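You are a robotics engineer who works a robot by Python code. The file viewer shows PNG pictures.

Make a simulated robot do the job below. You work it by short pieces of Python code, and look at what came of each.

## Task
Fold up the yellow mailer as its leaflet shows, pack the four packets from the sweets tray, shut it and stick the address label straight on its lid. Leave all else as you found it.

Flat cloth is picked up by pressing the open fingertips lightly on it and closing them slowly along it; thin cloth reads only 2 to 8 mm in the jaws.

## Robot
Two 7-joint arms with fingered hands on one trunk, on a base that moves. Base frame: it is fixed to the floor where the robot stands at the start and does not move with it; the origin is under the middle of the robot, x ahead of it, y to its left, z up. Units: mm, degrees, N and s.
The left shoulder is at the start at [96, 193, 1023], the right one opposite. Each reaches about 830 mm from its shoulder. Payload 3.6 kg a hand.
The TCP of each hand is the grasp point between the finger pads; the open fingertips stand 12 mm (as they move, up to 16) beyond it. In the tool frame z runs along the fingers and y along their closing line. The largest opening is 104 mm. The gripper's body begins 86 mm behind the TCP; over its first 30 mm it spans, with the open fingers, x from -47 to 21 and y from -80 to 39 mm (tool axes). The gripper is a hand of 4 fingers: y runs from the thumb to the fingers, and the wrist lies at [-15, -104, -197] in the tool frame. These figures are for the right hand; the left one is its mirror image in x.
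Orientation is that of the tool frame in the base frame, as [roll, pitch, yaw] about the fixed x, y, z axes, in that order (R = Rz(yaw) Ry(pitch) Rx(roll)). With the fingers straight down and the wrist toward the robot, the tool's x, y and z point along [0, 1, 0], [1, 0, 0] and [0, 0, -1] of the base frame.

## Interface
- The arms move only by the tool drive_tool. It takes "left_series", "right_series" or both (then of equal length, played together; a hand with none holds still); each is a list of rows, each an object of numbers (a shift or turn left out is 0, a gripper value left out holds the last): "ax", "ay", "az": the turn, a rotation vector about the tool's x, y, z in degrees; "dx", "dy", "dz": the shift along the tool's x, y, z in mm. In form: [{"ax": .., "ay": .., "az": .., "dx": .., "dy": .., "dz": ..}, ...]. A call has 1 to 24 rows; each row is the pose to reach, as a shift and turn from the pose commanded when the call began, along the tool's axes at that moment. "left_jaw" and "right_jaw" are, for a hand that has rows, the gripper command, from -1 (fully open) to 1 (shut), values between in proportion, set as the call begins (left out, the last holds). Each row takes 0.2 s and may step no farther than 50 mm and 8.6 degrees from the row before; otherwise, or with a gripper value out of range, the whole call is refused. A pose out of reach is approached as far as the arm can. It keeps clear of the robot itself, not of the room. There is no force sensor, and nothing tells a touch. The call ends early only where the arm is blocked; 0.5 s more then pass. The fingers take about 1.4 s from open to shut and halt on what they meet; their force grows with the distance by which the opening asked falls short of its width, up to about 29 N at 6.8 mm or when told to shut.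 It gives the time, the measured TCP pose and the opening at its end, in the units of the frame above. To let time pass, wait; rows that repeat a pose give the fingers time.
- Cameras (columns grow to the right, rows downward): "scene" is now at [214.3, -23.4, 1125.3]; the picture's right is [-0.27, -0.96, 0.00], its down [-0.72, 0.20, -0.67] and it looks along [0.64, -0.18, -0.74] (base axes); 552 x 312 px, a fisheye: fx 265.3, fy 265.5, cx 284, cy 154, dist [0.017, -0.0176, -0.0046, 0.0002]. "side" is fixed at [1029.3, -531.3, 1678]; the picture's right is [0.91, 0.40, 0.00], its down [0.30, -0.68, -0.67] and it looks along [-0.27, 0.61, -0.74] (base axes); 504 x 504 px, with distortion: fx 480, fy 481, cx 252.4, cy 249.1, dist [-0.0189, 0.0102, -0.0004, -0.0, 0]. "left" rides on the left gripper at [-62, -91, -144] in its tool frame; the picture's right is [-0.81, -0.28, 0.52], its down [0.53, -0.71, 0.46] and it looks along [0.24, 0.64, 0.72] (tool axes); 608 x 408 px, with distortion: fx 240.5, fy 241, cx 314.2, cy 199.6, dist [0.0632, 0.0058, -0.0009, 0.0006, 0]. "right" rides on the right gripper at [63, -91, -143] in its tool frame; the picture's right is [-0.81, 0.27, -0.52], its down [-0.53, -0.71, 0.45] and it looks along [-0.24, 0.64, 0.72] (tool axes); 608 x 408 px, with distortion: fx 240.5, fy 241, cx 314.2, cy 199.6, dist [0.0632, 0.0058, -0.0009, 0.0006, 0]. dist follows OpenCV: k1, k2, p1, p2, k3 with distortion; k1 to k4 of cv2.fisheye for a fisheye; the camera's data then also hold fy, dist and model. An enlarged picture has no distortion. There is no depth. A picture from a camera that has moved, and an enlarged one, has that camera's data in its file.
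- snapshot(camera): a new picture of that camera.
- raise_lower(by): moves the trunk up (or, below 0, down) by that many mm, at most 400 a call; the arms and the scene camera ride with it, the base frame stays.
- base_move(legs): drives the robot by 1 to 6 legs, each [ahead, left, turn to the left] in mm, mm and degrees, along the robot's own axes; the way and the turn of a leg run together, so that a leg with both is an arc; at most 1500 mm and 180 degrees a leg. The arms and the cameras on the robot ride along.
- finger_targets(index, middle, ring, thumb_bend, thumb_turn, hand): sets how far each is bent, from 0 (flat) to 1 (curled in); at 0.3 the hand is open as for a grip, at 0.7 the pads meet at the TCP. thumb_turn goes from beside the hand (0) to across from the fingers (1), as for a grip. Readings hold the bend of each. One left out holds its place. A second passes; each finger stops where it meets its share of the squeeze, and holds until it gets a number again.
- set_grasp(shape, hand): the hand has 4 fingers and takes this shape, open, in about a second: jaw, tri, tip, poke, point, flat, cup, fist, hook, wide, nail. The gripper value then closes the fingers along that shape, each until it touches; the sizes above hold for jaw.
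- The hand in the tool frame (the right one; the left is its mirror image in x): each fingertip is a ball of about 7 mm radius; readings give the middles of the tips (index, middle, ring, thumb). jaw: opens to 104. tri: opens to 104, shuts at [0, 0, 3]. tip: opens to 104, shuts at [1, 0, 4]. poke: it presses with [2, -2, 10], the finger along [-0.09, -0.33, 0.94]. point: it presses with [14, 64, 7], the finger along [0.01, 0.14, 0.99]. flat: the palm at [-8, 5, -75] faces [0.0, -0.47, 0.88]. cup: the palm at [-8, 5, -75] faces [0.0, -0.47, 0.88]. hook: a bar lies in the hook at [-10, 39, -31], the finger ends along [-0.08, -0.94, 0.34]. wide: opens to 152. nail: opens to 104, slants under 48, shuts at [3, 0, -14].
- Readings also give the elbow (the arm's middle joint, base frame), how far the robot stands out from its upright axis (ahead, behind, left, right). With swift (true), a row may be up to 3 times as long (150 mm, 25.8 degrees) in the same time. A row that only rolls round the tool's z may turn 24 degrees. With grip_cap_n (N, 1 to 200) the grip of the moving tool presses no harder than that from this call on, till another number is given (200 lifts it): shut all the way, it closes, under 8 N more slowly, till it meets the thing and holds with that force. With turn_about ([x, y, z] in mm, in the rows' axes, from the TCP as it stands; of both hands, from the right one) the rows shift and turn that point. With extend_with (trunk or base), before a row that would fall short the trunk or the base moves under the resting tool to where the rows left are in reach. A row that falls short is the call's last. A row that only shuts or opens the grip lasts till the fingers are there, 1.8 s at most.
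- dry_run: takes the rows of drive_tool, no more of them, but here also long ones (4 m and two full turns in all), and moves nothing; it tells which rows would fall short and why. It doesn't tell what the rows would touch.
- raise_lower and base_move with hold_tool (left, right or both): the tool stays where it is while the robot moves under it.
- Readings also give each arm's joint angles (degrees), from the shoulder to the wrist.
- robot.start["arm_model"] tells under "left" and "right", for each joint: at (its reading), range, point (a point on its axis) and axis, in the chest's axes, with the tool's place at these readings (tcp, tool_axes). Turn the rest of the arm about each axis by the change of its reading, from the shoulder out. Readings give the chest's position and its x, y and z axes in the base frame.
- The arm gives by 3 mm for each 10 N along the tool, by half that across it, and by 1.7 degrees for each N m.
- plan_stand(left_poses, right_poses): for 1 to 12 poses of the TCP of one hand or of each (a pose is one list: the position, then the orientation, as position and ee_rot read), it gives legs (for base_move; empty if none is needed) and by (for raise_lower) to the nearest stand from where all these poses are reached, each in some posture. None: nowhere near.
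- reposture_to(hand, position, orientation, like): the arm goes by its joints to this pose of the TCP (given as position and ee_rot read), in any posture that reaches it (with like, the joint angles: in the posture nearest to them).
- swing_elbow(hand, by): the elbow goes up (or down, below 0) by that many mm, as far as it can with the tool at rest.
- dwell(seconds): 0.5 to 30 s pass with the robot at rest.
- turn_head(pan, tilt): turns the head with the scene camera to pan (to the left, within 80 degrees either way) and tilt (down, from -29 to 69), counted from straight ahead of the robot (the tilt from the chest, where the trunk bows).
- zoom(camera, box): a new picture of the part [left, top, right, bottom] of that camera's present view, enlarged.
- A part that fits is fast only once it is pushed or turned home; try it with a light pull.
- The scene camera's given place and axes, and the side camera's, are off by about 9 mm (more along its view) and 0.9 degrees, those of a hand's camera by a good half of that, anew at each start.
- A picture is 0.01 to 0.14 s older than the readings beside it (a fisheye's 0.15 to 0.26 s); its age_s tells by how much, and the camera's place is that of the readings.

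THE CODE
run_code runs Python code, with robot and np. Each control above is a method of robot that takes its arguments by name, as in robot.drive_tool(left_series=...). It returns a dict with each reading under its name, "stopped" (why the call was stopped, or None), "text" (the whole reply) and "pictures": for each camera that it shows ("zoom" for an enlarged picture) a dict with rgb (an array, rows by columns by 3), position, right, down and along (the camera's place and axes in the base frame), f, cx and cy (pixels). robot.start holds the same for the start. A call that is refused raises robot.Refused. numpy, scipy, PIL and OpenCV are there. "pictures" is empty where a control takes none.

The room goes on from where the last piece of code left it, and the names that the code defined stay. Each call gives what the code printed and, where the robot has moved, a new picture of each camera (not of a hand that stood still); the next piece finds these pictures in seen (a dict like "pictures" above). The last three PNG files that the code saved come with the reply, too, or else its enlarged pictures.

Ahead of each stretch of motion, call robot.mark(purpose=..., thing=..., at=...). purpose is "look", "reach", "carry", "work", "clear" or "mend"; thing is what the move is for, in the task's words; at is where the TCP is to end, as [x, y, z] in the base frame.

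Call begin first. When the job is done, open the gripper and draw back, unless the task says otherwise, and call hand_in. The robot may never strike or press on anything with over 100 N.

Request:
begin()

```text
The code runs in /workdir/runs/start0.
time: 0.0
left_position: [401.2, 388.4, 941.2]
left_ee_rot: [179.9, -0.1, 90.0]
left_gripper_width: 103.5
left_shape: jaw
left_bend: [0.3, 0.3, 0.3, 0.3, 0.97]
left_fingertips: [[-6.1, 57.9, 2.6], [10.9, 59.3, 4.4], [28.0, 59.3, -0.2], [-0.9, -59.3, 2.8]]
left_joint angles: [94.9, 111.5, -41.1, 128.4, 95.2, -63.5, 25.7]
left_elbow: [26.1, 489.0, 1091.2]
right_position: [426.5, -310.2, 944.9]
right_ee_rot: [179.9, -0.1, 90.1]
right_gripper_width: 103.8
right_shape: jaw
right_bend: [0.3, 0.3, 0.3, 0.3, 0.97]
right_fingertips: [[6.5, 57.9, 2.5], [-11.1, 58.7, 3.6], [-28.5, 59.0, 0.0], [-0.5, -58.9, 1.4]]
right_joint angles: [59.0, 112.1, -6.1, 134.2, 91.1, -59.7, 45.6]
right_elbow: [78.4, -483.2, 1139.6]
trunk travel left (down, up): [-250.0, 286.0]
robot x, y, heading: [2.3, 1.2, 0.1]
stands out: [503.0, 292.0, 561.0, 560.0]
chest position: [79.7, -0.6, 1033.8]
chest axes: [[0.8012, 0.0, -0.5984], [0.0, 1.0, 0.0], [0.5984, 0.0, 0.8012]]
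head pan, tilt: [-15.5, 48.0]
at 0 s; pictures: scene, right, left, side
```

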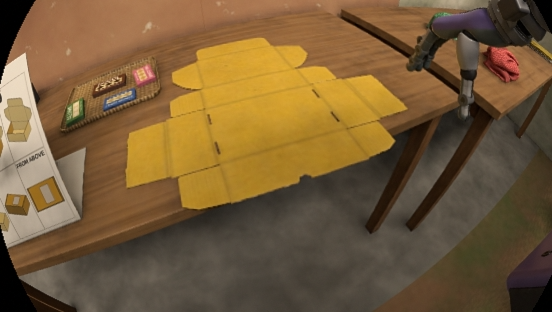

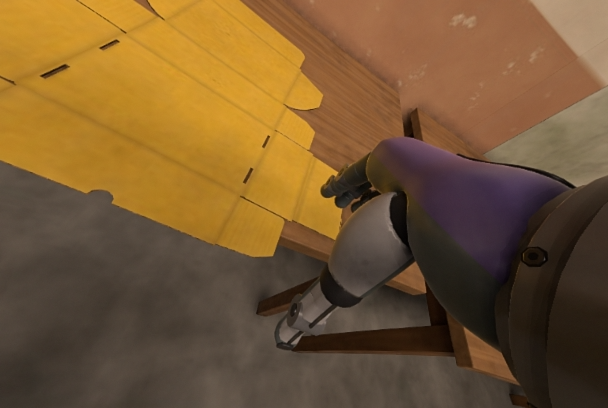

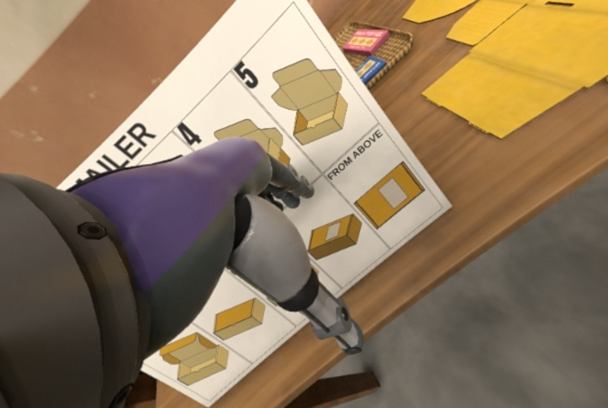

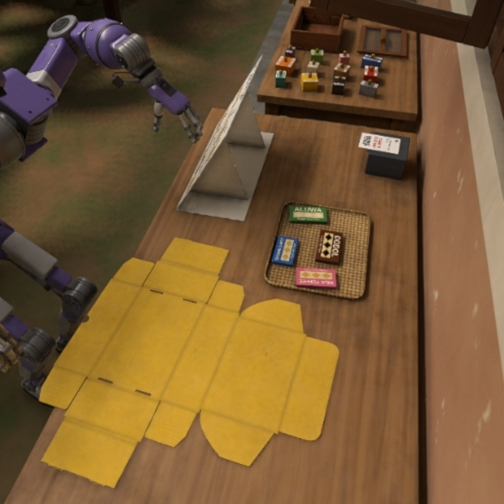

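```python
import json
print({k:v for k,v in robot.start.items() if k not in ('pictures',)})
robot.mark(purpose="look", thing="leaflet", at=[401,388,941])
r=robot.turn_head(pan=42,tilt=30)
print(r['text'])
for k,p in r['pictures'].items(): print(k,{a:b for a,b in p.items() if a!='rgb'})
```

```text
{'stopped': None, 'text': 'time: 0.0\nleft_position: [401.2, 388.4, 941.2]\nleft_ee_rot: [179.9, -0.1, 90.0]\nleft_gripper_width: 103.5\nleft_shape: jaw\nleft_bend: [0.3, 0.3, 0.3, 0.3, 0.97]\nleft_fingertips: [[-6.1, 57.9, 2.6], [10.9, 59.3, 4.4], [28.0, 59.3, -0.2], [-0.9, -59.3, 2.8]]\nleft_joint angles: [94.9, 111.5, -41.1, 128.4, 95.2, -63.5, 25.7]\nleft_elbow: [26.1, 489.0, 1091.2]\nright_position: [426.5, -310.2, 944.9]\nright_ee_rot: [179.9, -0.1, 90.1]\nright_gripper_width: 103.8\nright_shape: jaw\nright_bend: [0.3, 0.3, 0.3, 0.3, 0.97]\nright_fingertips: [[6.5, 57.9, 2.5], [-11.1, 58.7, 3.6], [-28.5, 59.0, 0.0], [-0.5, -58.9, 1.4]]\nright_joint angles: [59.0, 112.1, -6.1, 134.2, 91.1, -59.7, 45.6]\nright_elbow: [78.4, -483.2, 1139.6]\ntrunk travel left (down, up): [-250.0, 286.0]\nrobot x, y, heading: [2.3, 1.2, 0.1]\nstands out: [503.0, 292.0, 561.0, 560.0]\nchest position: [79.7, -0.6, 1033.8]\nchest axes: [[0.8012, 0.0, -0.5984], [0.0, 1.0, 0.0], [0.5984, 0.0, 0.8012]]\nhead pan, tilt: [-15.5, 48.0]', 'time': 0.0, 'left_position': [401.2, 388.4, 941.2], 'left_ee_rot': [179.9, -0.1, 90.0], 'left_gripper_width': 103.5, 'left_shape': 'jaw', 'left_bend': [0.3, 0.3, 0.3, 0.3, 0.97], 'left_fingertips': [[-6.1, 57.9, 2.6], [10.9, 59.3, 4.4], [28.0, 59.3, -0.2], [-0.9, -59.3, 2.8]], 'left_joint angles': [94.9, 111.5, -41.1, 128.4, 95.2, -63.5, 25.7], 'left_elbow': [26.1, 489.0, 1091.2], 'right_position': [426.5, -310.2, 944.9], 'right_ee_rot': [179.9, -0.1, 90.1], 'right_gripper_width':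 103.8, 'right_shape': 'jaw', 'right_bend': [0.3, 0.3, 0.3, 0.3, 0.97], 'right_fingertips': [[6.5, 57.9, 2.5], [-11.1, 58.7, 3.6], [-28.5, 59.0, 0.0], [-0.5, -58.9, 1.4]], 'right_joint angles': [59.0, 112.1, -6.1, 134.2, 91.1, -59.7, 45.6], 'right_elbow': [78.4, -483.2, 1139.6], 'trunk travel left (down, up)': [-250.0, 286.0], 'robot x, y, heading': [2.3, 1.2, 0.1], 'stands out': [503.0, 292.0, 561.0, 560.0], 'chest position': [79.7, -0.6, 1033.8], 'chest axes': [[0.8012, 0.0, -0.5984], [0.0, 1.0, 0.0], [0.5984, 0.0, 0.8012]], 'head pan, tilt': [-15.5, 48.0], 'arm_model': {'left': {'at': [94.92, 111.47, -41.15, 128.39, 95.23, -63.5, 25.72], 'range': [[-66.0, 170.0], [-23.0, 147.0], [-147.0, 147.0], [2.0, 144.0], [-164.0, 164.0], [-115.0, 115.0], [-172.0, 172.0]], 'point': [[20.0, 124.6, 0.0], [20.0, 192.6, 0.0], [-14.1, 279.7, -2.9], [-77.9, 490.0, 13.6], [-16.1, 479.7, 87.2], [112.0, 403.5, 214.3], [164.8, 403.5, 198.9]], 'axis': [[0.0, -1.0, 0.0], [-0.0858, 0.0, 0.9963], [0.3647, -0.9306, 0.0314], [0.7547, 0.2757, -0.5954], [-0.654, 0.3892, -0.6487], [-0.1214, -0.9004, -0.4178], [-0.96, -0.0004, 0.2798]], 'slides': [False, False, False, False, False, False, False], 'tcp': [313.7, 388.6, 118.7], 'tool_axes': [[0.0, 1.0, 0.0013], [0.8013, -0.0008, 0.5983], [0.5983, 0.001, -0.8013]]}, 'right': {'at': [58.97, 112.1, -6.07, 134.19, 91.13, -59.73, 45.56], 'range': [[-66.0, 170.0], [-23.0, 147.0], [-147.0, 147.0], [2.0, 144.0], [-164.0, 164.0], [-115.0, 115.0], [-172.0, 172.0]], 'point': [[20.0, -124.6, 0.0], [20.0, -192.6, 0.0], [-10.2, -279.3, 18.1], [-63.2, -482.9, 83.9], [2.3, -446.1, 144.7], [130.1, -325.2, 230.8], [182.9, -325.2, 215.5]], 'axis': [[0.0, -1.0, 0.0], [-0.5155, 0.0, -0.8569], [-0.3223, -0.9266, 0.1939], [-0.735, 0.374, 0.5656], [0.6524, 0.6174, 0.4396], [0.1992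, -0.6993, 0.6865], [0.9604, 0.0, -0.2787]], 'slides': [False, False, False, False, False, False, False], 'tcp': [331.9, -310.3, 135.5], 'tool_axes': [[-0.0003, 1.0, -0.0012], [0.8005, 0.001, 0.5993], [0.5993, -0.0008, -0.8005]]}}}
time: 1.7
left_position: [401.2, 388.4, 941.2]
left_ee_rot: [179.9, -0.1, 90.0]
left_gripper_width: 103.5
left_shape: jaw
left_bend: [0.3, 0.3, 0.3, 0.3, 0.97]
left_fingertips: [[-6.1, 57.9, 2.6], [10.9, 59.3, 4.4], [28.0, 59.3, -0.2], [-0.9, -59.3, 2.8]]
left_joint angles: [94.9, 111.5, -41.1, 128.4, 95.2, -63.5, 25.7]
left_elbow: [26.1, 489.0, 1091.2]
right_position: [426.5, -310.2, 945.0]
right_ee_rot: [179.9, -0.1, 90.1]
right_gripper_width: 103.8
right_shape: jaw
right_bend: [0.3, 0.3, 0.3, 0.3, 0.97]
right_fingertips: [[6.5, 57.9, 2.5], [-11.1, 58.7, 3.6], [-28.5, 59.0, 0.0], [-0.5, -58.9, 1.4]]
right_joint angles: [59.0, 112.1, -6.1, 134.2, 91.1, -59.7, 45.6]
right_elbow: [78.4, -483.2, 1139.6]
trunk travel left (down, up): [-250.0, 286.0]
robot x, y, heading: [2.3, 1.2, 0.1]
stands out: [503.0, 292.0, 561.0, 560.0]
chest position: [79.7, -0.6, 1033.8]
chest axes: [[0.8012, 0.0, -0.5984], [0.0, 1.0, 0.0], [0.5984, 0.0, 0.8012]]
head pan, tilt: [41.9, 30.1]
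at 2 s; pictures: scene, side
```

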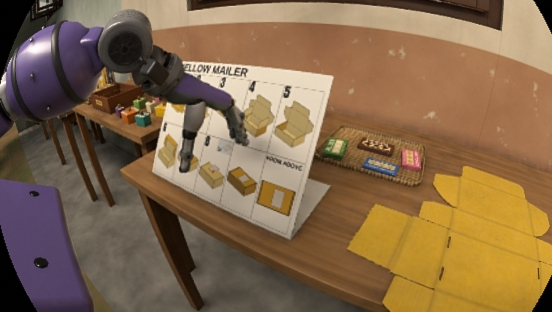

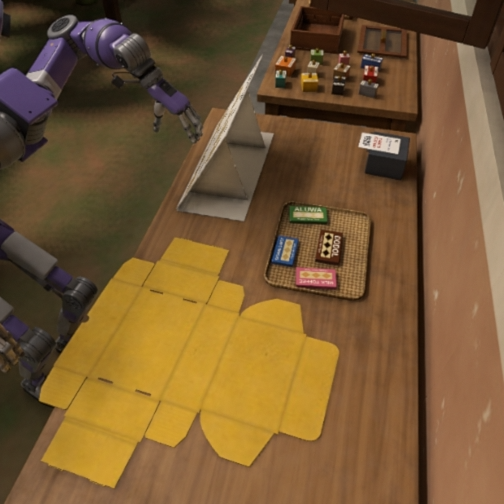

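```python
from PIL import Image
import cv2
def save(p,name): Image.fromarray(np.asarray(p['rgb']).astype(np.uint8)).save(name)
def zoom(cam,box,name=None):
    r=robot.zoom(camera=cam,box=box)
    p=r['pictures']['zoom']
    if name: save(p,name)
    return p
p=zoom('scene',[150,55,340,245],'a.png')
print({a:b for a,b in p.items() if a!='rgb'},p['rgb'].shape)
p=zoom('left',[200,20,460,280],'b.png')
p=zoom('left',[130,230,330,408],'c.png')
```

```text
{'position': array([ 205.6,   67.7, 1155.1]), 'right': array([ 0.6678, -0.7443,  0.    ]), 'down': array([-0.3728, -0.3345, -0.8655]), 'along': array([ 0.6442,  0.578 , -0.5009]), 'f': 673.5, 'cx': 395.9, 'cy': 288.7, 'age_s': 0.21} (552, 552, 3)
at 2 s; pictures: a.png, b.png, c.png
```

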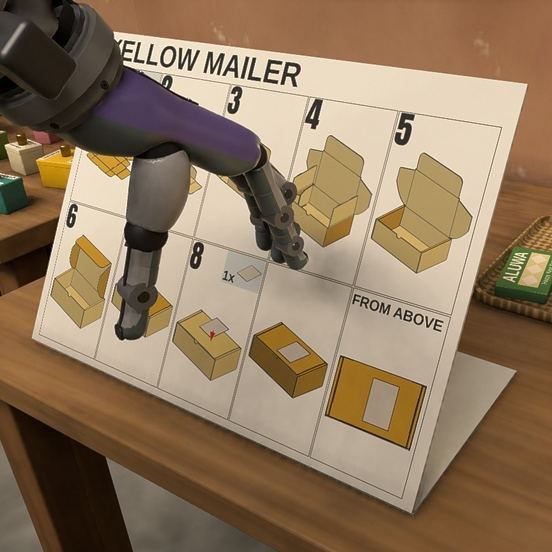

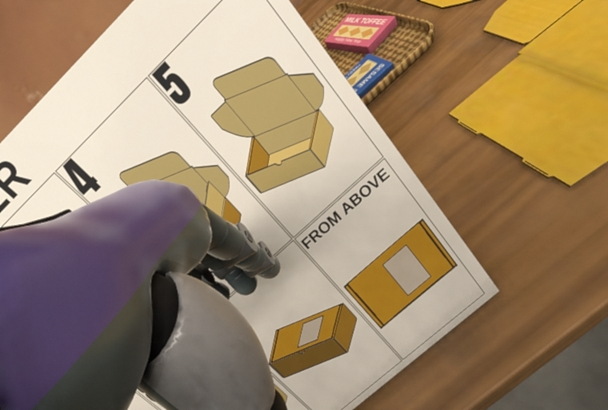

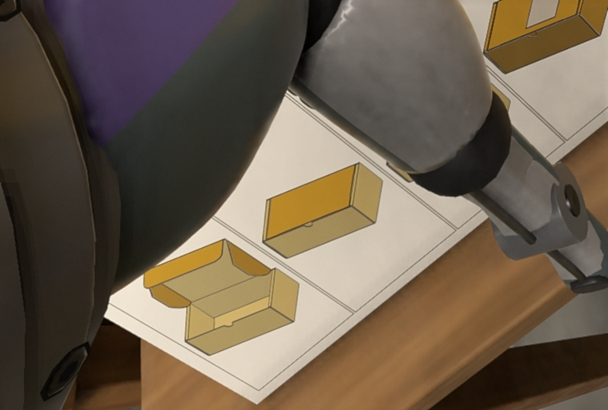

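```python
st=robot.start['pictures']
for k,p in st.items(): print(k,{a:b for a,b in p.items() if a!='rgb'})
sideA=zoom('side',[30,225,350,504],'a.png')
sideB=zoom('side',[250,110,430,310],'b.png')
rA=zoom('right',[0,0,360,280],'c.png')
for p in (sideA,sideB,rA): print({a:b for a,b in p.items() if a!='rgb'},p['rgb'].shape)
```

```text
scene {'position': array([ 214.3,  -23.4, 1125.3]), 'right': array([-0.2674, -0.9636,  0.    ]), 'down': array([-0.7161,  0.1987, -0.6691]), 'along': array([ 0.6447, -0.1789, -0.7432]), 'f': 265.3, 'cx': 284.0, 'cy': 154.0, 'fy': 265.5, 'dist': array([ 0.017 , -0.0176, -0.0046,  0.0002]), 'model': 'fisheye', 'age_s': 0.2}
right {'position': array([ 335.6, -246.7, 1087.5]), 'right': array([ 0.276 , -0.8087,  0.5194]), 'down': array([-0.7116, -0.5351, -0.4553]), 'along': array([ 0.6462, -0.244 , -0.7232]), 'f': 240.5, 'cx': 314.2, 'cy': 199.6, 'fy': 241.0, 'dist': array([ 0.0632,  0.0058, -0.0009,  0.0006,  0.    ]), 'model': 'radial', 'age_s': 0.046}
left {'position': array([ 311.7,  325.9, 1086.5]), 'right': array([-0.2763, -0.8096, -0.5177]), 'down': array([-0.7125,  0.5341, -0.4551]), 'along': array([ 0.645 ,  0.2431, -0.7245]), 'f': 240.5, 'cx': 314.2, 'cy': 199.6, 'fy': 241.0, 'dist': array([ 0.0632,  0.0058, -0.0009,  0.0006,  0.    ]), 'model': 'radial', 'age_s': 0.03}
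side {'position': array([1029.3, -531.3, 1678. ]), 'right': array([0.9149, 0.4036, 0.    ]), 'down': array([ 0.2996, -0.6792, -0.67  ]), 'along': array([-0.2704,  0.613 , -0.7424]), 'f': 480.0, 'cx': 252.4, 'cy': 249.1, 'fy': 481.0, 'dist': array([-0.0189,  0.0102, -0.0004, -0.    ,  0.    ]), 'model': 'radial', 'age_s': 0.1}
{'position': array([1029.3, -531.3, 1678. ]), 'right': array([0.9149, 0.4036, 0.    ]), 'down': array([ 0.2996, -0.6792, -0.67  ]), 'along': array([-0.2704,  0.613 , -0.7424]), 'f': 750.9, 'cx': 350.5, 'cy': 101.1, 'age_s': 0.111} (504, 504, 3)
{'position': array([1029.3, -531.3, 1678. ]), 'right': array([0.9149, 0.4036, 0.    ]), 'down': array([ 0.2996, -0.6792, -0.67  ]), 'along': array([-0.2704,  0.613 , -0.7424]), 'f': 1208.4, 'cx': 30.6, 'cy': 350.5, 'age_s': 0.111} (504, 504, 3)
{'position': array([ 335.6, -246.7, 1087.5]), 'right': array([ 0.2759, -0.8088,  0.5194]), 'down': array([-0.7116, -0.5351, -0.4553]), 'along': array([ 0.6462, -0.244 , -0.7232]), 'f': 365.0, 'cx': 452.9, 'cy': 288.8, 'age_s': 0.023} (410, 608, 3)
at 2 s; pictures: a.png, b.png, c.png
```

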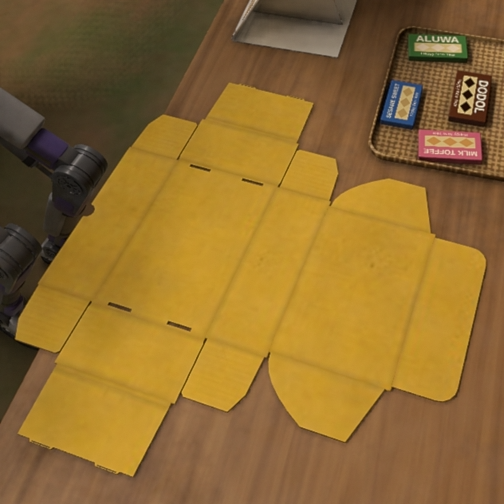

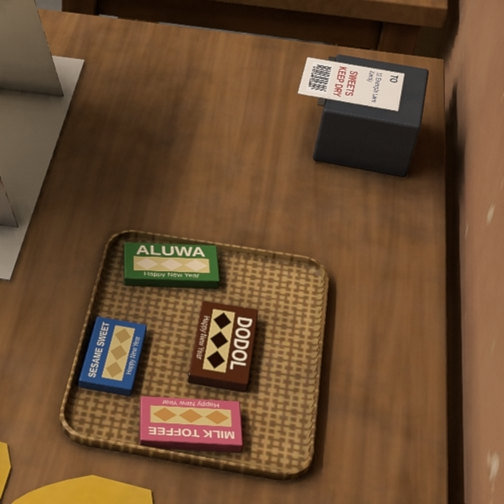

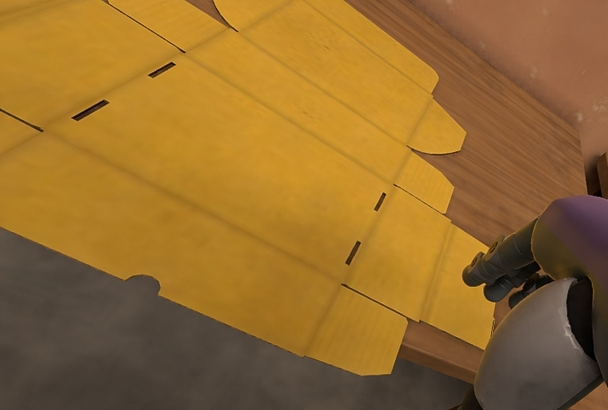

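```python
def ray(p,uv):
    uv=np.array(uv,float).reshape(-1,1,2)
    K=np.array([[p['f'],0,p['cx']],[0,p.get('fy',p['f']),p['cy']],[0,0,1]])
    if p.get('model')=='fisheye': n=cv2.fisheye.undistortPoints(uv,K,np.array(p['dist'],float))
    elif p.get('model')=='radial': n=cv2.undistortPointsIter(uv,K,np.array(p['dist'],float),None,None,(3,50,1e-9))
    else: n=(uv-[p['cx'],p['cy']])/p['f']
    n=n.reshape(-1,2)
    d=n[:,:1]*p['right']+n[:,1:]*p['down']+p['along']
    return d/np.linalg.norm(d,axis=1,keepdims=True)
def onz(p,uv,z):
    d=ray(p,uv); o=np.array(p['position'])
    return np.squeeze(o+d*((z-o[2])/d[:,2:3]))
def proj(p,X):
    X=np.array(X,float).reshape(-1,3)-p['position']
    c=np.stack([X@p['right'],X@p['down'],X@p['along']],1)
    K=np.array([[p['f'],0,p['cx']],[0,p.get('fy',p['f']),p['cy']],[0,0,1]])
    if p.get('model')=='fisheye': u=cv2.fisheye.projectPoints(c.reshape(-1,1,3),np.zeros(3),np.zeros(3),K,np.array(p['dist'],float))[0]
    elif p.get('model')=='radial': u=cv2.projectPoints(c,np.zeros(3),np.zeros(3),K,np.array(p['dist'],float))[0]
    else: u=c[:,:2]/c[:,2:]*p['f']+[p['cx'],p['cy']]
    return np.squeeze(u.reshape(-1,2))
def tri(*obs):
    A=np.zeros((3,3));b=np.zeros(3);L=[]
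    for p,uv in obs:
        d=ray(p,uv)[0];M=np.eye(3)-np.outer(d,d);A+=M;b+=M@p['position'];L.append((M,p['position']))
    X=np.linalg.solve(A,b)
    return np.round(X,1),[round(float(np.linalg.norm(M@(X-o))),1) for M,o in L]
np.set_printoptions(precision=1,suppress=True,linewidth=160)
robot.mark(purpose="look", thing="yellow mailer", at=[401,388,941])
r=robot.turn_head(pan=-5,tilt=50)
sc0=r['pictures']['scene']
scA=zoom('scene',[150,10,470,230],'a.png')
print('slot LF',tri((sideA,(200,168)),(rA,(90,110)),(st['scene'],(217,148))))
print('slot LB',tri((sideA,(252,182)),(rA,(161,70)),(st['scene'],(210,119))))
print('slot RF',tri((sideA,(119,307)),(rA,(353,253)),(st['scene'],(336,116))))
print('slot RB',tri((sideA,(179,326)),(rA,(380,202)),(st['scene'],(317,94))))
```

```text
Traceback (most recent call last):
  File "code4", line 31, in <module>
    sc0=r['pictures']['scene']
        ~~~~~~~~~~~~~^^^^^^^^^
KeyError: 'scene'
at 3 s; pictures: scene, side
```

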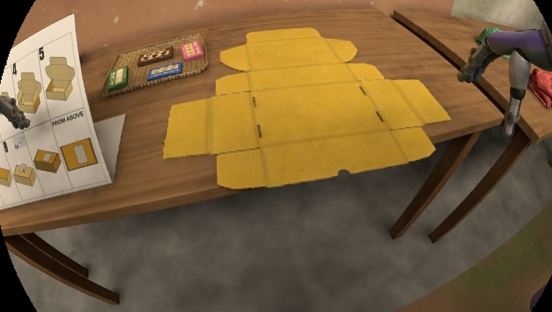

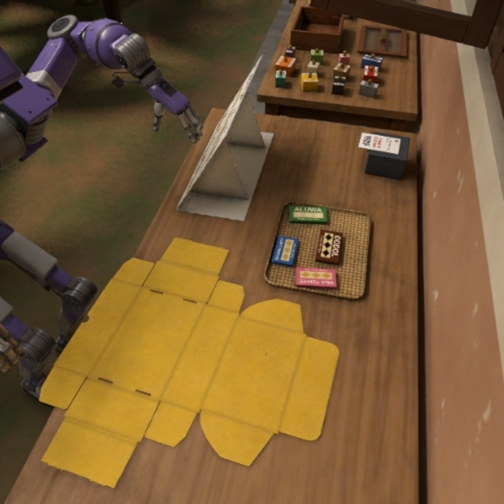

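```python
sc0=seen['scene']
print({a:b for a,b in sc0.items() if a!='rgb'})
scA=zoom('scene',[150,10,470,200],'a.png')
print(scA['rgb'].shape)
print('slot LF',tri((sideA,(200,168)),(rA,(90,110)),(st['scene'],(217,148))))
print('slot LB',tri((sideA,(252,182)),(rA,(161,70)),(st['scene'],(210,119))))
print('slot RF',tri((sideA,(119,307)),(rA,(353,253)),(st['scene'],(336,116))))
print('slot RB',tri((sideA,(179,326)),(rA,(380,202)),(st['scene'],(317,94))))
def ortho(p,z,xr,yr,s=1.5,grid=50):
    # top view: up = +x, left=+y
    xs=np.arange(xr[1],xr[0],-1/s); ys=np.arange(yr[1],yr[0],-1/s)
    Y,X=np.meshgrid(ys,xs)
    u=proj(p,np.stack([X.ravel(),Y.ravel(),np.full(X.size,z)],1)).reshape(X.shape+(2,)).astype(np.float32)
    im=cv2.remap(np.asarray(p['rgb']).astype(np.uint8),u[...,0],u[...,1],cv2.INTER_CUBIC)
    if grid:
        for x in range(int(np.ceil(xr[0]/grid)*grid),int(xr[1]),grid):
            r_=int(round((xr[1]-x)*s)); im[r_:r_+1,::4]=(255,255,255); cv2.putText(im,str(x),(0,r_-2),0,0.4,(0,255,255),1)
        for y in range(int(np.ceil(yr[0]/grid)*grid),int(yr[1]),grid):
            c_=int(round((yr[1]-y)*s)); im[::4,c_:c_+1]=(255,255,255); cv2.putText(im,str(y),(c_+2,10),0,0.4,(0,255,255),1)
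    return im
```

```text
{'position': array([ 215.1,   -7.5, 1122.3]), 'right': array([-0.1, -1. ,  0. ]), 'down': array([-0.8,  0.1, -0.6]), 'along': array([ 0.6, -0.1, -0.8]), 'f': 265.3, 'cx': 284.0, 'cy': 154.0, 'fy': 265.5, 'dist': array([ 0., -0., -0.,  0.]), 'model': 'fisheye', 'age_s': 0.2}
(552, 552, 3)
slot LF (array([553.1,   1.4, 782.4]), [5.6, 1.2, 6.7])
slot LB (array([636.6,   8.7, 783.9]), [5.0, 1.6, 6.3])
slot RF (array([ 576.2, -236.2,  784. ]), [3.3, 3.0, 4.9])
slot RB (array([ 660.7, -227.3,  782.9]), [3.0, 2.0, 4.4])
at 3 s; pictures: a.png
```

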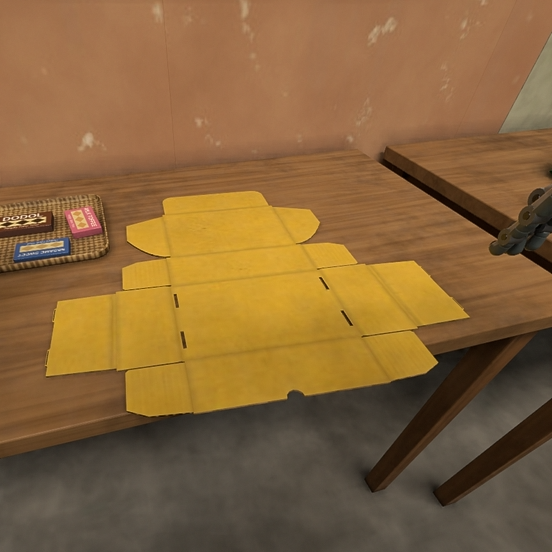

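```python
Image.fromarray(ortho(sideA,783,(400,1030),(-480,240),1.4)).save('a.png')
scB=zoom('scene',[155,20,465,195])
Image.fromarray(ortho(scB,783,(400,1030),(-480,240),1.4)).save('b.png')
Image.fromarray(ortho(st['right'],783,(400,1030),(-480,240),1.4)).save('c.png')
```

```text
at 3 s; pictures: a.png, b.png, c.png
```

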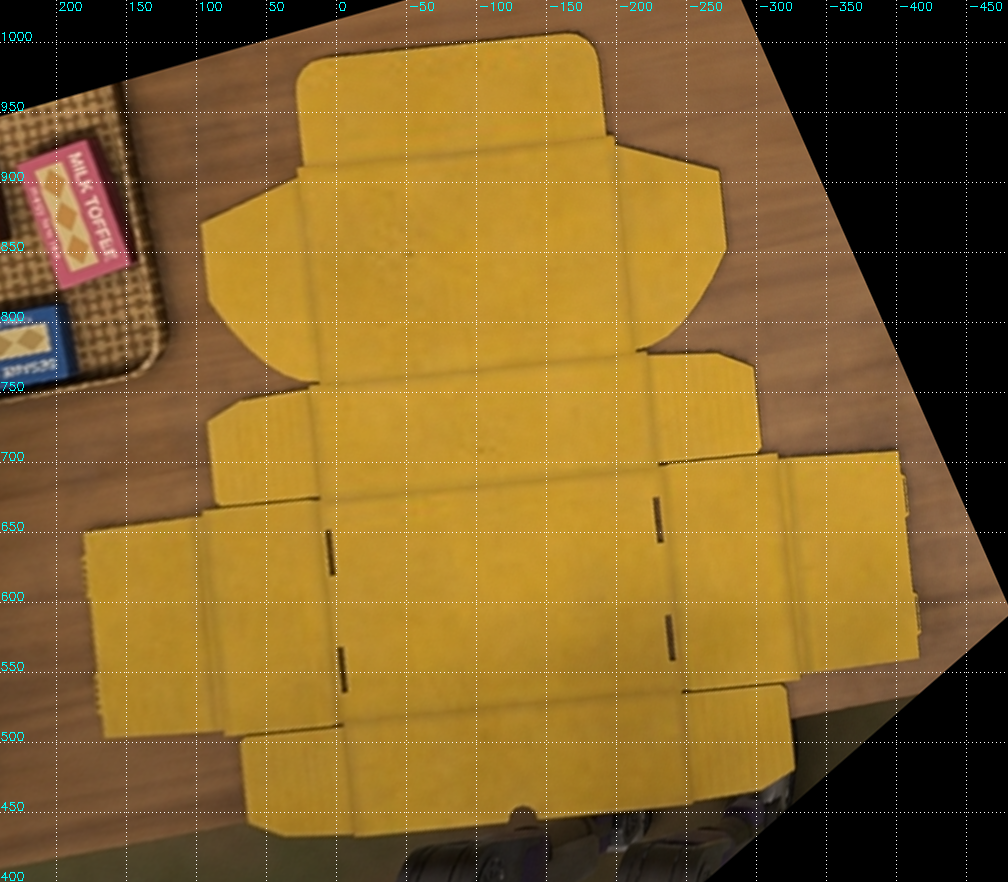

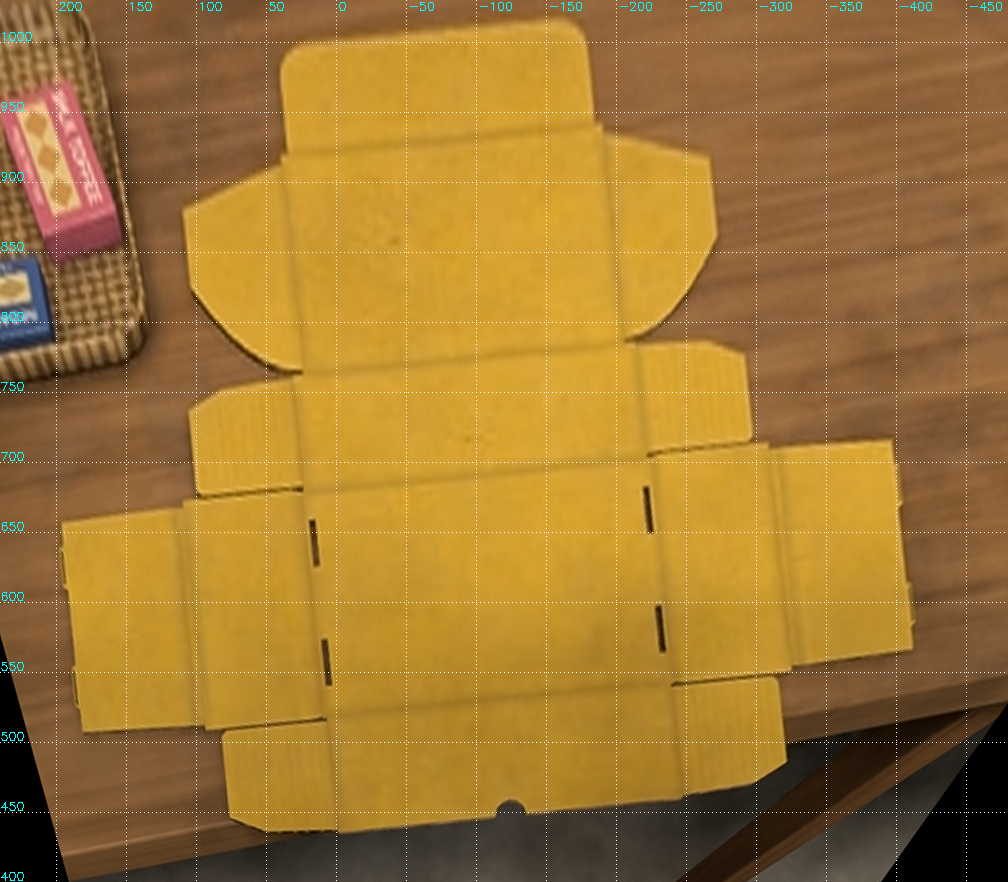

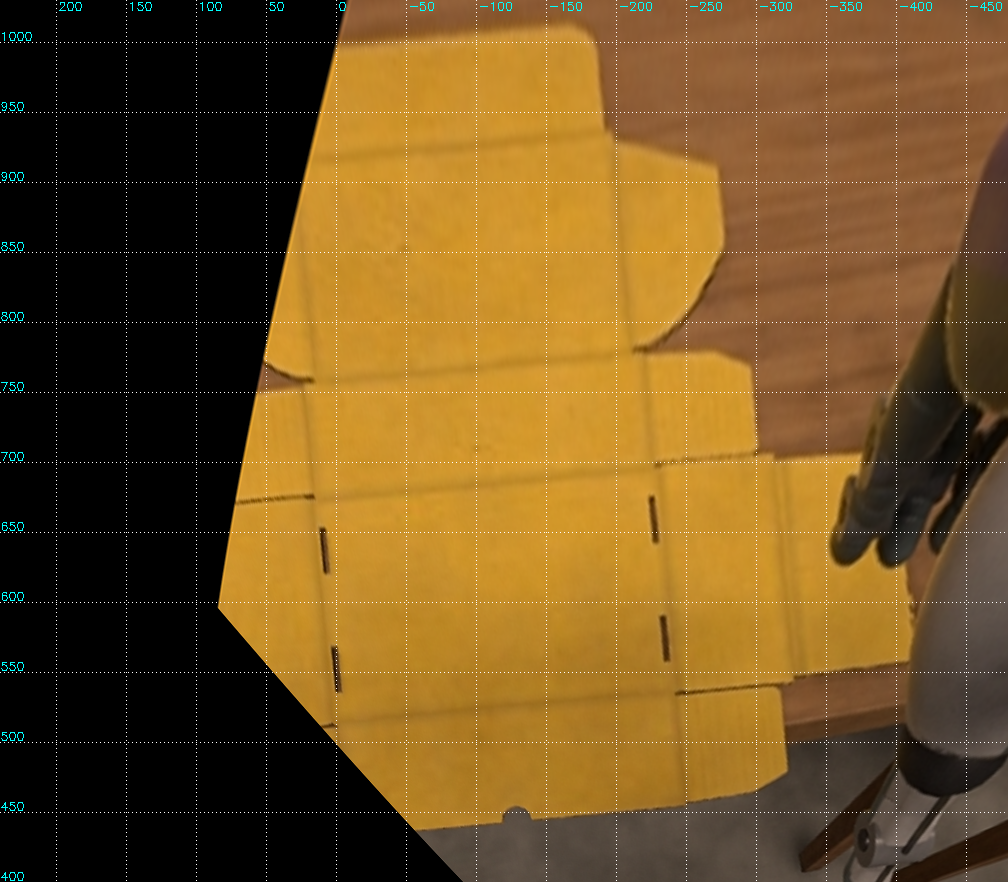

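```python
p=zoom('scene',[155,85,265,195],'a.png')
p=zoom('scene',[355,60,465,170],'b.png')
p=zoom('side',[30,370,160,500],'c.png')
```

```text
at 3 s; pictures: a.png, b.png, c.png
```

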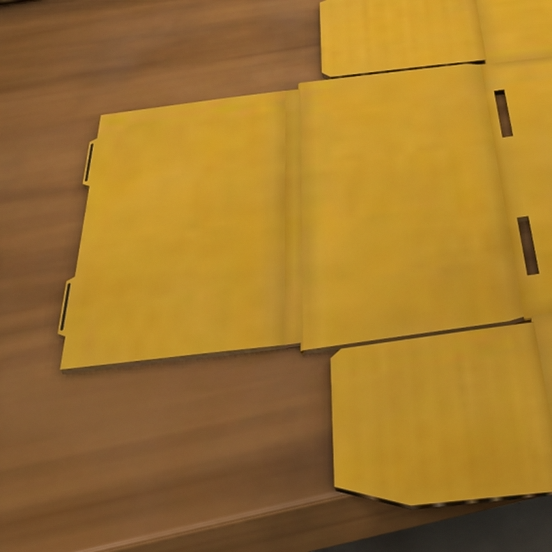

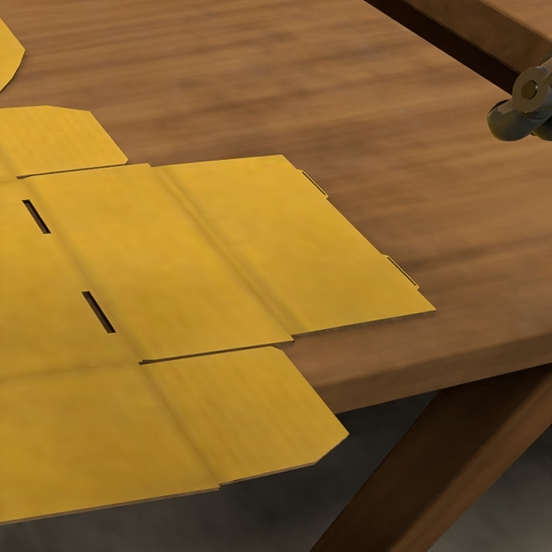

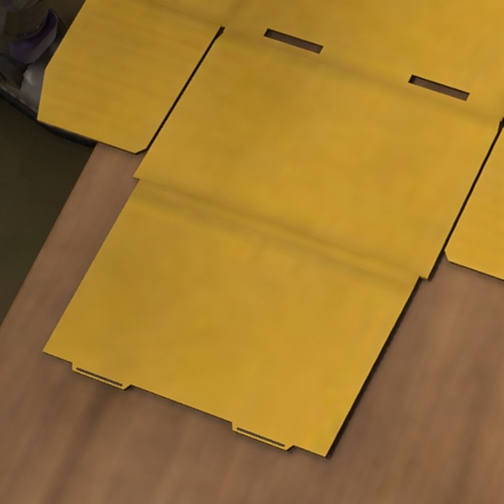

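```python
p=zoom('side',[190,340,350,500],'a.png')
p=zoom('left',[400,0,608,150],'b.png')
p=zoom('scene',[210,15,320,105],'c.png')
```

```text
at 3 s; pictures: a.png, b.png, c.png
```

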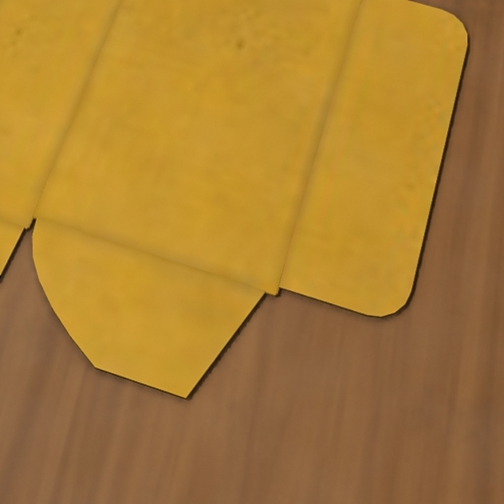

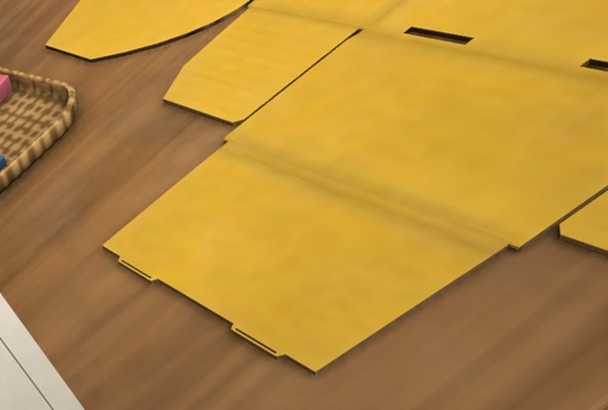

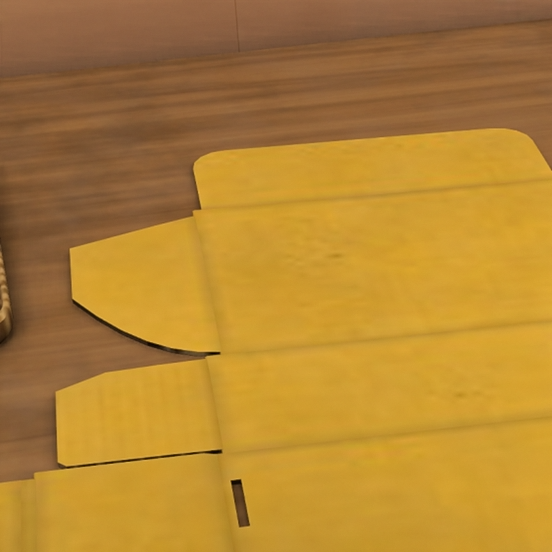

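```python
from scipy.spatial.transform import Rotation as Rot, Slerp
print('leaflet bottom right',tri((st['side'],(178,208)),(st['left'],(452,207)),(sc0,(113,182))))
print('leaflet bottom left',onz(st['left'],(207,408),781))
print('leaflet foot back right',tri((st['side'],(245,221)),(sc0,(125,114))))
print('top right',tri((st['side'],(227,106)),(sc0,(75,14))))
def RfromE(e): return Rot.from_euler('xyz',e,degrees=True).as_matrix()
def EfromR(R): return Rot.from_matrix(R).as_euler('xyz',degrees=True)
last=dict(robot.start)
cmd={h:(np.array(last[h+'_position'],float),RfromE(last[h+'_ee_rot'])) for h in('left','right')}
def meas(h,r=None):
    r=r or last
    return np.array(r[h+'_position'],float),RfromE(r[h+'_ee_rot'])
def sync(hs=('left','right')):
    for h in hs: cmd[h]=meas(h)
def interp(a,b,t):
    rv=Rot.from_matrix(a[1].T@b[1]).as_rotvec()
    return a[0]+(b[0]-a[0])*t, a[1]@Rot.from_rotvec(rv*t).as_matrix()
def ang(a,b): return np.degrees(np.linalg.norm(Rot.from_matrix(a.T@b).as_rotvec()))
def rows_of(base,poses):
    out=[]
    for p,R in poses:
        d=base[1].T@(p-base[0]); rv=np.degrees(Rot.from_matrix(base[1].T@R).as_rotvec())
        out.append(dict(dx=float(d[0]),dy=float(d[1]),dz=float(d[2]),ax=float(rv[0]),ay=float(rv[1]),az=float(rv[2])))
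    return out
def densify(paths,step=40,astep=8):
    # paths: {hand:[poses]} of equal length, waypoints played together
    hs=list(paths); out={h:[] for h in hs}; prev={h:cmd[h] for h in hs}
    n=len(paths[hs[0]])
    steps=step if hasattr(step,'__len__') else [step]*n
    for i in range(n):
        k=1
        for h in hs:
            w=paths[h][i]; w=(np.array(w[0],float),w[1])
            k=max(k,int(np.ceil(np.linalg.norm(w[0]-prev[h][0])/steps[i]-1e-6)),int(np.ceil(ang(prev[h][1],w[1])/astep-1e-6)))
        for h in hs:
            w=paths[h][i]; w=(np.array(w[0],float),w[1])
            out[h]+= [interp(prev[h],w,(j+1)/k) for j in range(k)]
            prev[h]=w
    return out
def report(r):
    s=f"t={r['time']} stopped={r['stopped']}"
    for h in('left','right'):
        p,R=meas(h,r)
        s+=f"\n {h}: {p} rot {np.array(r[h+'_ee_rot'])} err {p-cmd[h][0]} {ang(R,cmd[h][1]):.1f}deg w={r[h+'_gripper_width']} q={np.round(r[h+'_joint angles'])} elbow {np.round(r[h+'_elbow'])}"
    print(s)
    extra=[l for l in r['text'].split('\n') if not any(l.startswith(k) for k in('time','left_','right_','trunk tr','robot x','stands out','chest ','head pan'))]
    if extra: print(' TEXT:',extra)
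def go(left=None,right=None,step=40,astep=8,lj=None,rj=None,quiet=False,**kw):
    global last
    paths={h:v for h,v in(('left',left),('right',right)) if v is not None}
    D=densify(paths,step,astep); n=len(next(iter(D.values())))
    nch=int(np.ceil(n/24)); sz=int(np.ceil(n/nch))
    for i in range(0,n,sz):
        a={h+'_series':rows_of(cmd[h],D[h][i:i+sz]) for h in D}
        if i==0:
            if lj is not None: a['left_jaw']=lj
            if rj is not None: a['right_jaw']=rj
        r=robot.drive_tool(**a,**kw); last=r
        for h in D: cmd[h]=D[h][i:i+sz][-1]
        if r['stopped']:
            report(r); sync(D.keys()); print('STOPPED, resynced'); return r
    if not quiet: report(r)
    return r
def dry(left=None,right=None):
    a={}
    for h,v in(('left',left),('right',right)):
        if v is not None: a[h+'_series']=rows_of(cmd[h],[(np.array(p,float),R) for p,R in v])
    r=robot.dry_run(**a); print(r['text']); return r
Rd=RfromE([180,0,90])
dry(left=[([400,250,960],Rd)]);
```

```text
leaflet bottom right (array([454.9, 268. , 782.9]), [3.4, 4.6, 6.0])
leaflet bottom left [373.5 681.6 781. ]
leaflet foot back right (array([642.2, 302.6, 781.7]), [7.4, 7.4])
top right (array([ 595.9,  309.5, 1069.8]), [28.2, 28.2])
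every row is in reach
left fingertips at the last pose, as now bent (base frame): [[459.0, 244.0, 958.0], [460.0, 261.0, 957.0], [461.0, 278.0, 961.0], [342.0, 250.0, 959.0]]
at 3 s; pictures: scene, side
```

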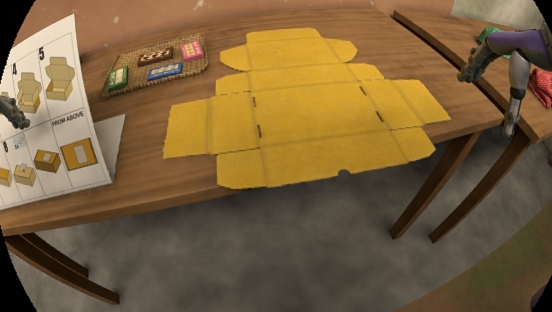

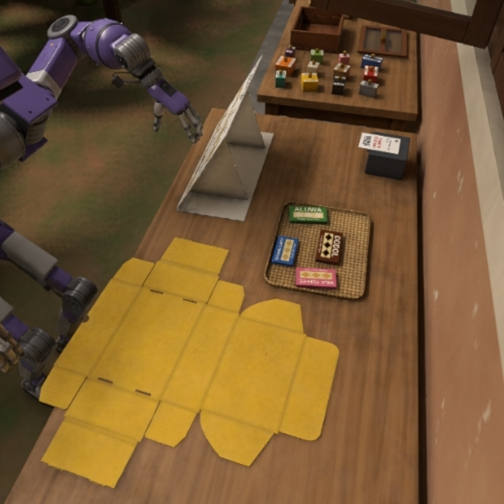

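```python
robot.mark(purpose="look", thing="leaflet", at=[395,235,945])
go(left=[([395,235,945],Rd)])
r=robot.turn_head(pan=50,tilt=30)
s=robot.snapshot(camera='scene')['pictures']['scene']
save(s,'a.png')
```

```text
t=4.5 stopped=None
 left: [399.1 250.6 941.7] rot [179.8  -0.1  90.1] err [ 4.1 15.6 -3.3] 0.2deg w=103.7 q=[ 94.  76. -23. 144.  81. -99.  58.] elbow [ 181.  492. 1001.]
 right: [ 426.3 -310.1  944.9] rot [179.9   0.   90.1] err [-0.2  0.1  0. ] 0.1deg w=103.8 q=[ 59. 112.  -6. 134.  91. -60.  46.] elbow [  80. -483. 1142.]
 TEXT: ['left hand out of reach, approached as far as the arm can: row 4 (row 4: joint 4 at its end (1 is at the shoulder); short by 15.0 mm and 0.0 degrees)', "left joints allow a turn about the tool's z of: [210.0, 0.0]"]
at 6 s; pictures: scene, left, side, a.png
```

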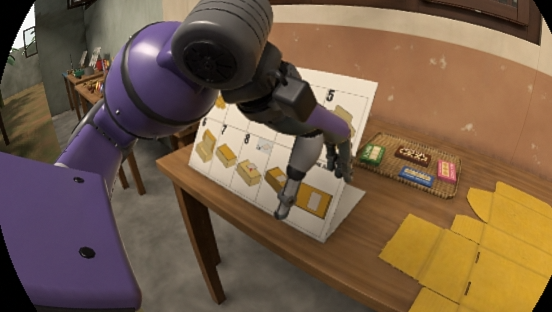

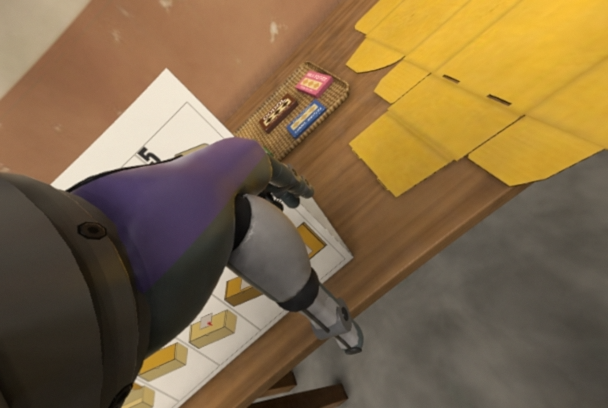

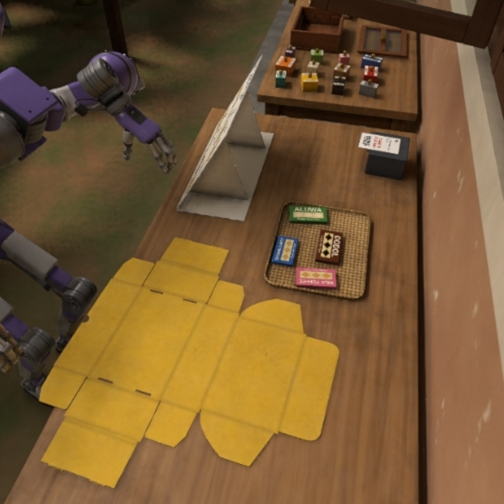

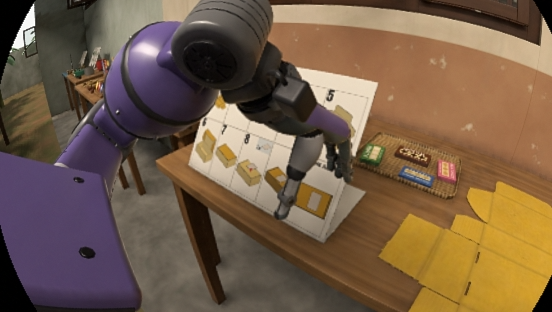

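```python
sync(['left'])
p=zoom('scene',[265,110,375,225],'a.png')
p=zoom('left',[260,150,400,370],'b.png')
p=zoom('scene',[185,115,285,205],'c.png')
```

```text
at 6 s; pictures: a.png, b.png, c.png
```

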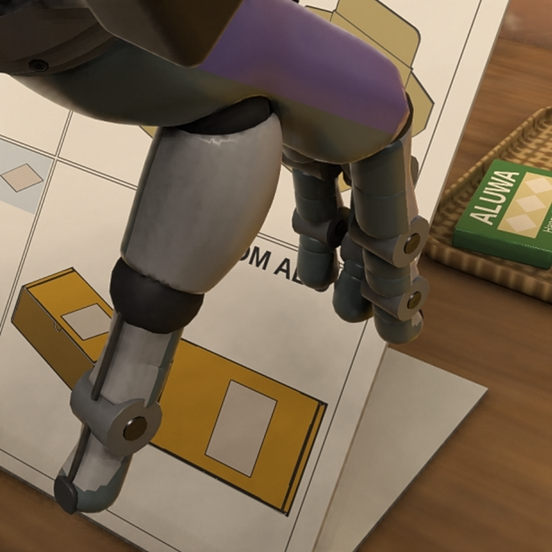

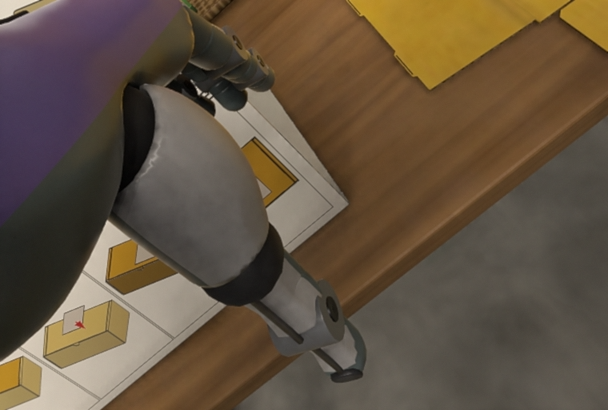

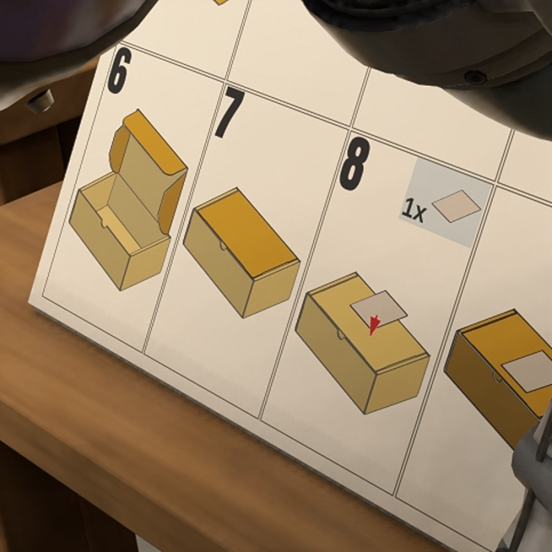

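```python
class Fr:
    def __init__(s,o,yaw):
        s.o=np.array(o,float); s.yaw=yaw; s.R=Rot.from_euler('z',yaw,degrees=True).as_matrix()
    def w(s,p): return np.array(p,float)@s.R.T+s.o
    def l(s,p): return (np.array(p,float)-s.o)@s.R
def orthoF(p,F,z,ur,vr,s=1.5,grid=20):
    us=np.arange(ur[1],ur[0],-1/s); vs=np.arange(vr[1],vr[0],-1/s)
    V,U=np.meshgrid(vs,us)
    u=proj(p,F.w(np.stack([U.ravel(),V.ravel(),np.full(U.size,z)],1))).reshape(U.shape+(2,)).astype(np.float32)
    im=cv2.remap(np.asarray(p['rgb']).astype(np.uint8),u[...,0],u[...,1],cv2.INTER_CUBIC)
    if grid:
        for x in range(int(np.ceil(ur[0]/grid)*grid),int(ur[1]),grid):
            r_=int(round((ur[1]-x)*s)); im[r_:r_+1,::6]=(255,255,255); cv2.putText(im,str(x),(0,r_-2),0,0.35,(0,255,255),1)
        for y in range(int(np.ceil(vr[0]/grid)*grid),int(vr[1]),grid):
            c_=int(round((vr[1]-y)*s)); im[::6,c_:c_+1]=(255,255,255); cv2.putText(im,str(y),(c_+2,10),0,0.35,(0,255,255),1)
    return im
Fs=Fr([605.5,-117.5,780],5.6)
s1=zoom('side',[30,290,230,490]); s2=zoom('side',[170,280,360,470]); s3=zoom('side',[90,230,260,400])
Image.fromarray(orthoF(s1,Fs,3,(-180,180),(-320,40),2.8)).save('a.png')
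Image.fromarray(orthoF(s2,Fs,3,(70,420),(-220,220),2.4)).save('b.png')
Image.fromarray(orthoF(s3,Fs,3,(-180,180),(-40,320),2.8)).save('c.png')
```

```text
at 6 s; pictures: a.png, b.png, c.png
```

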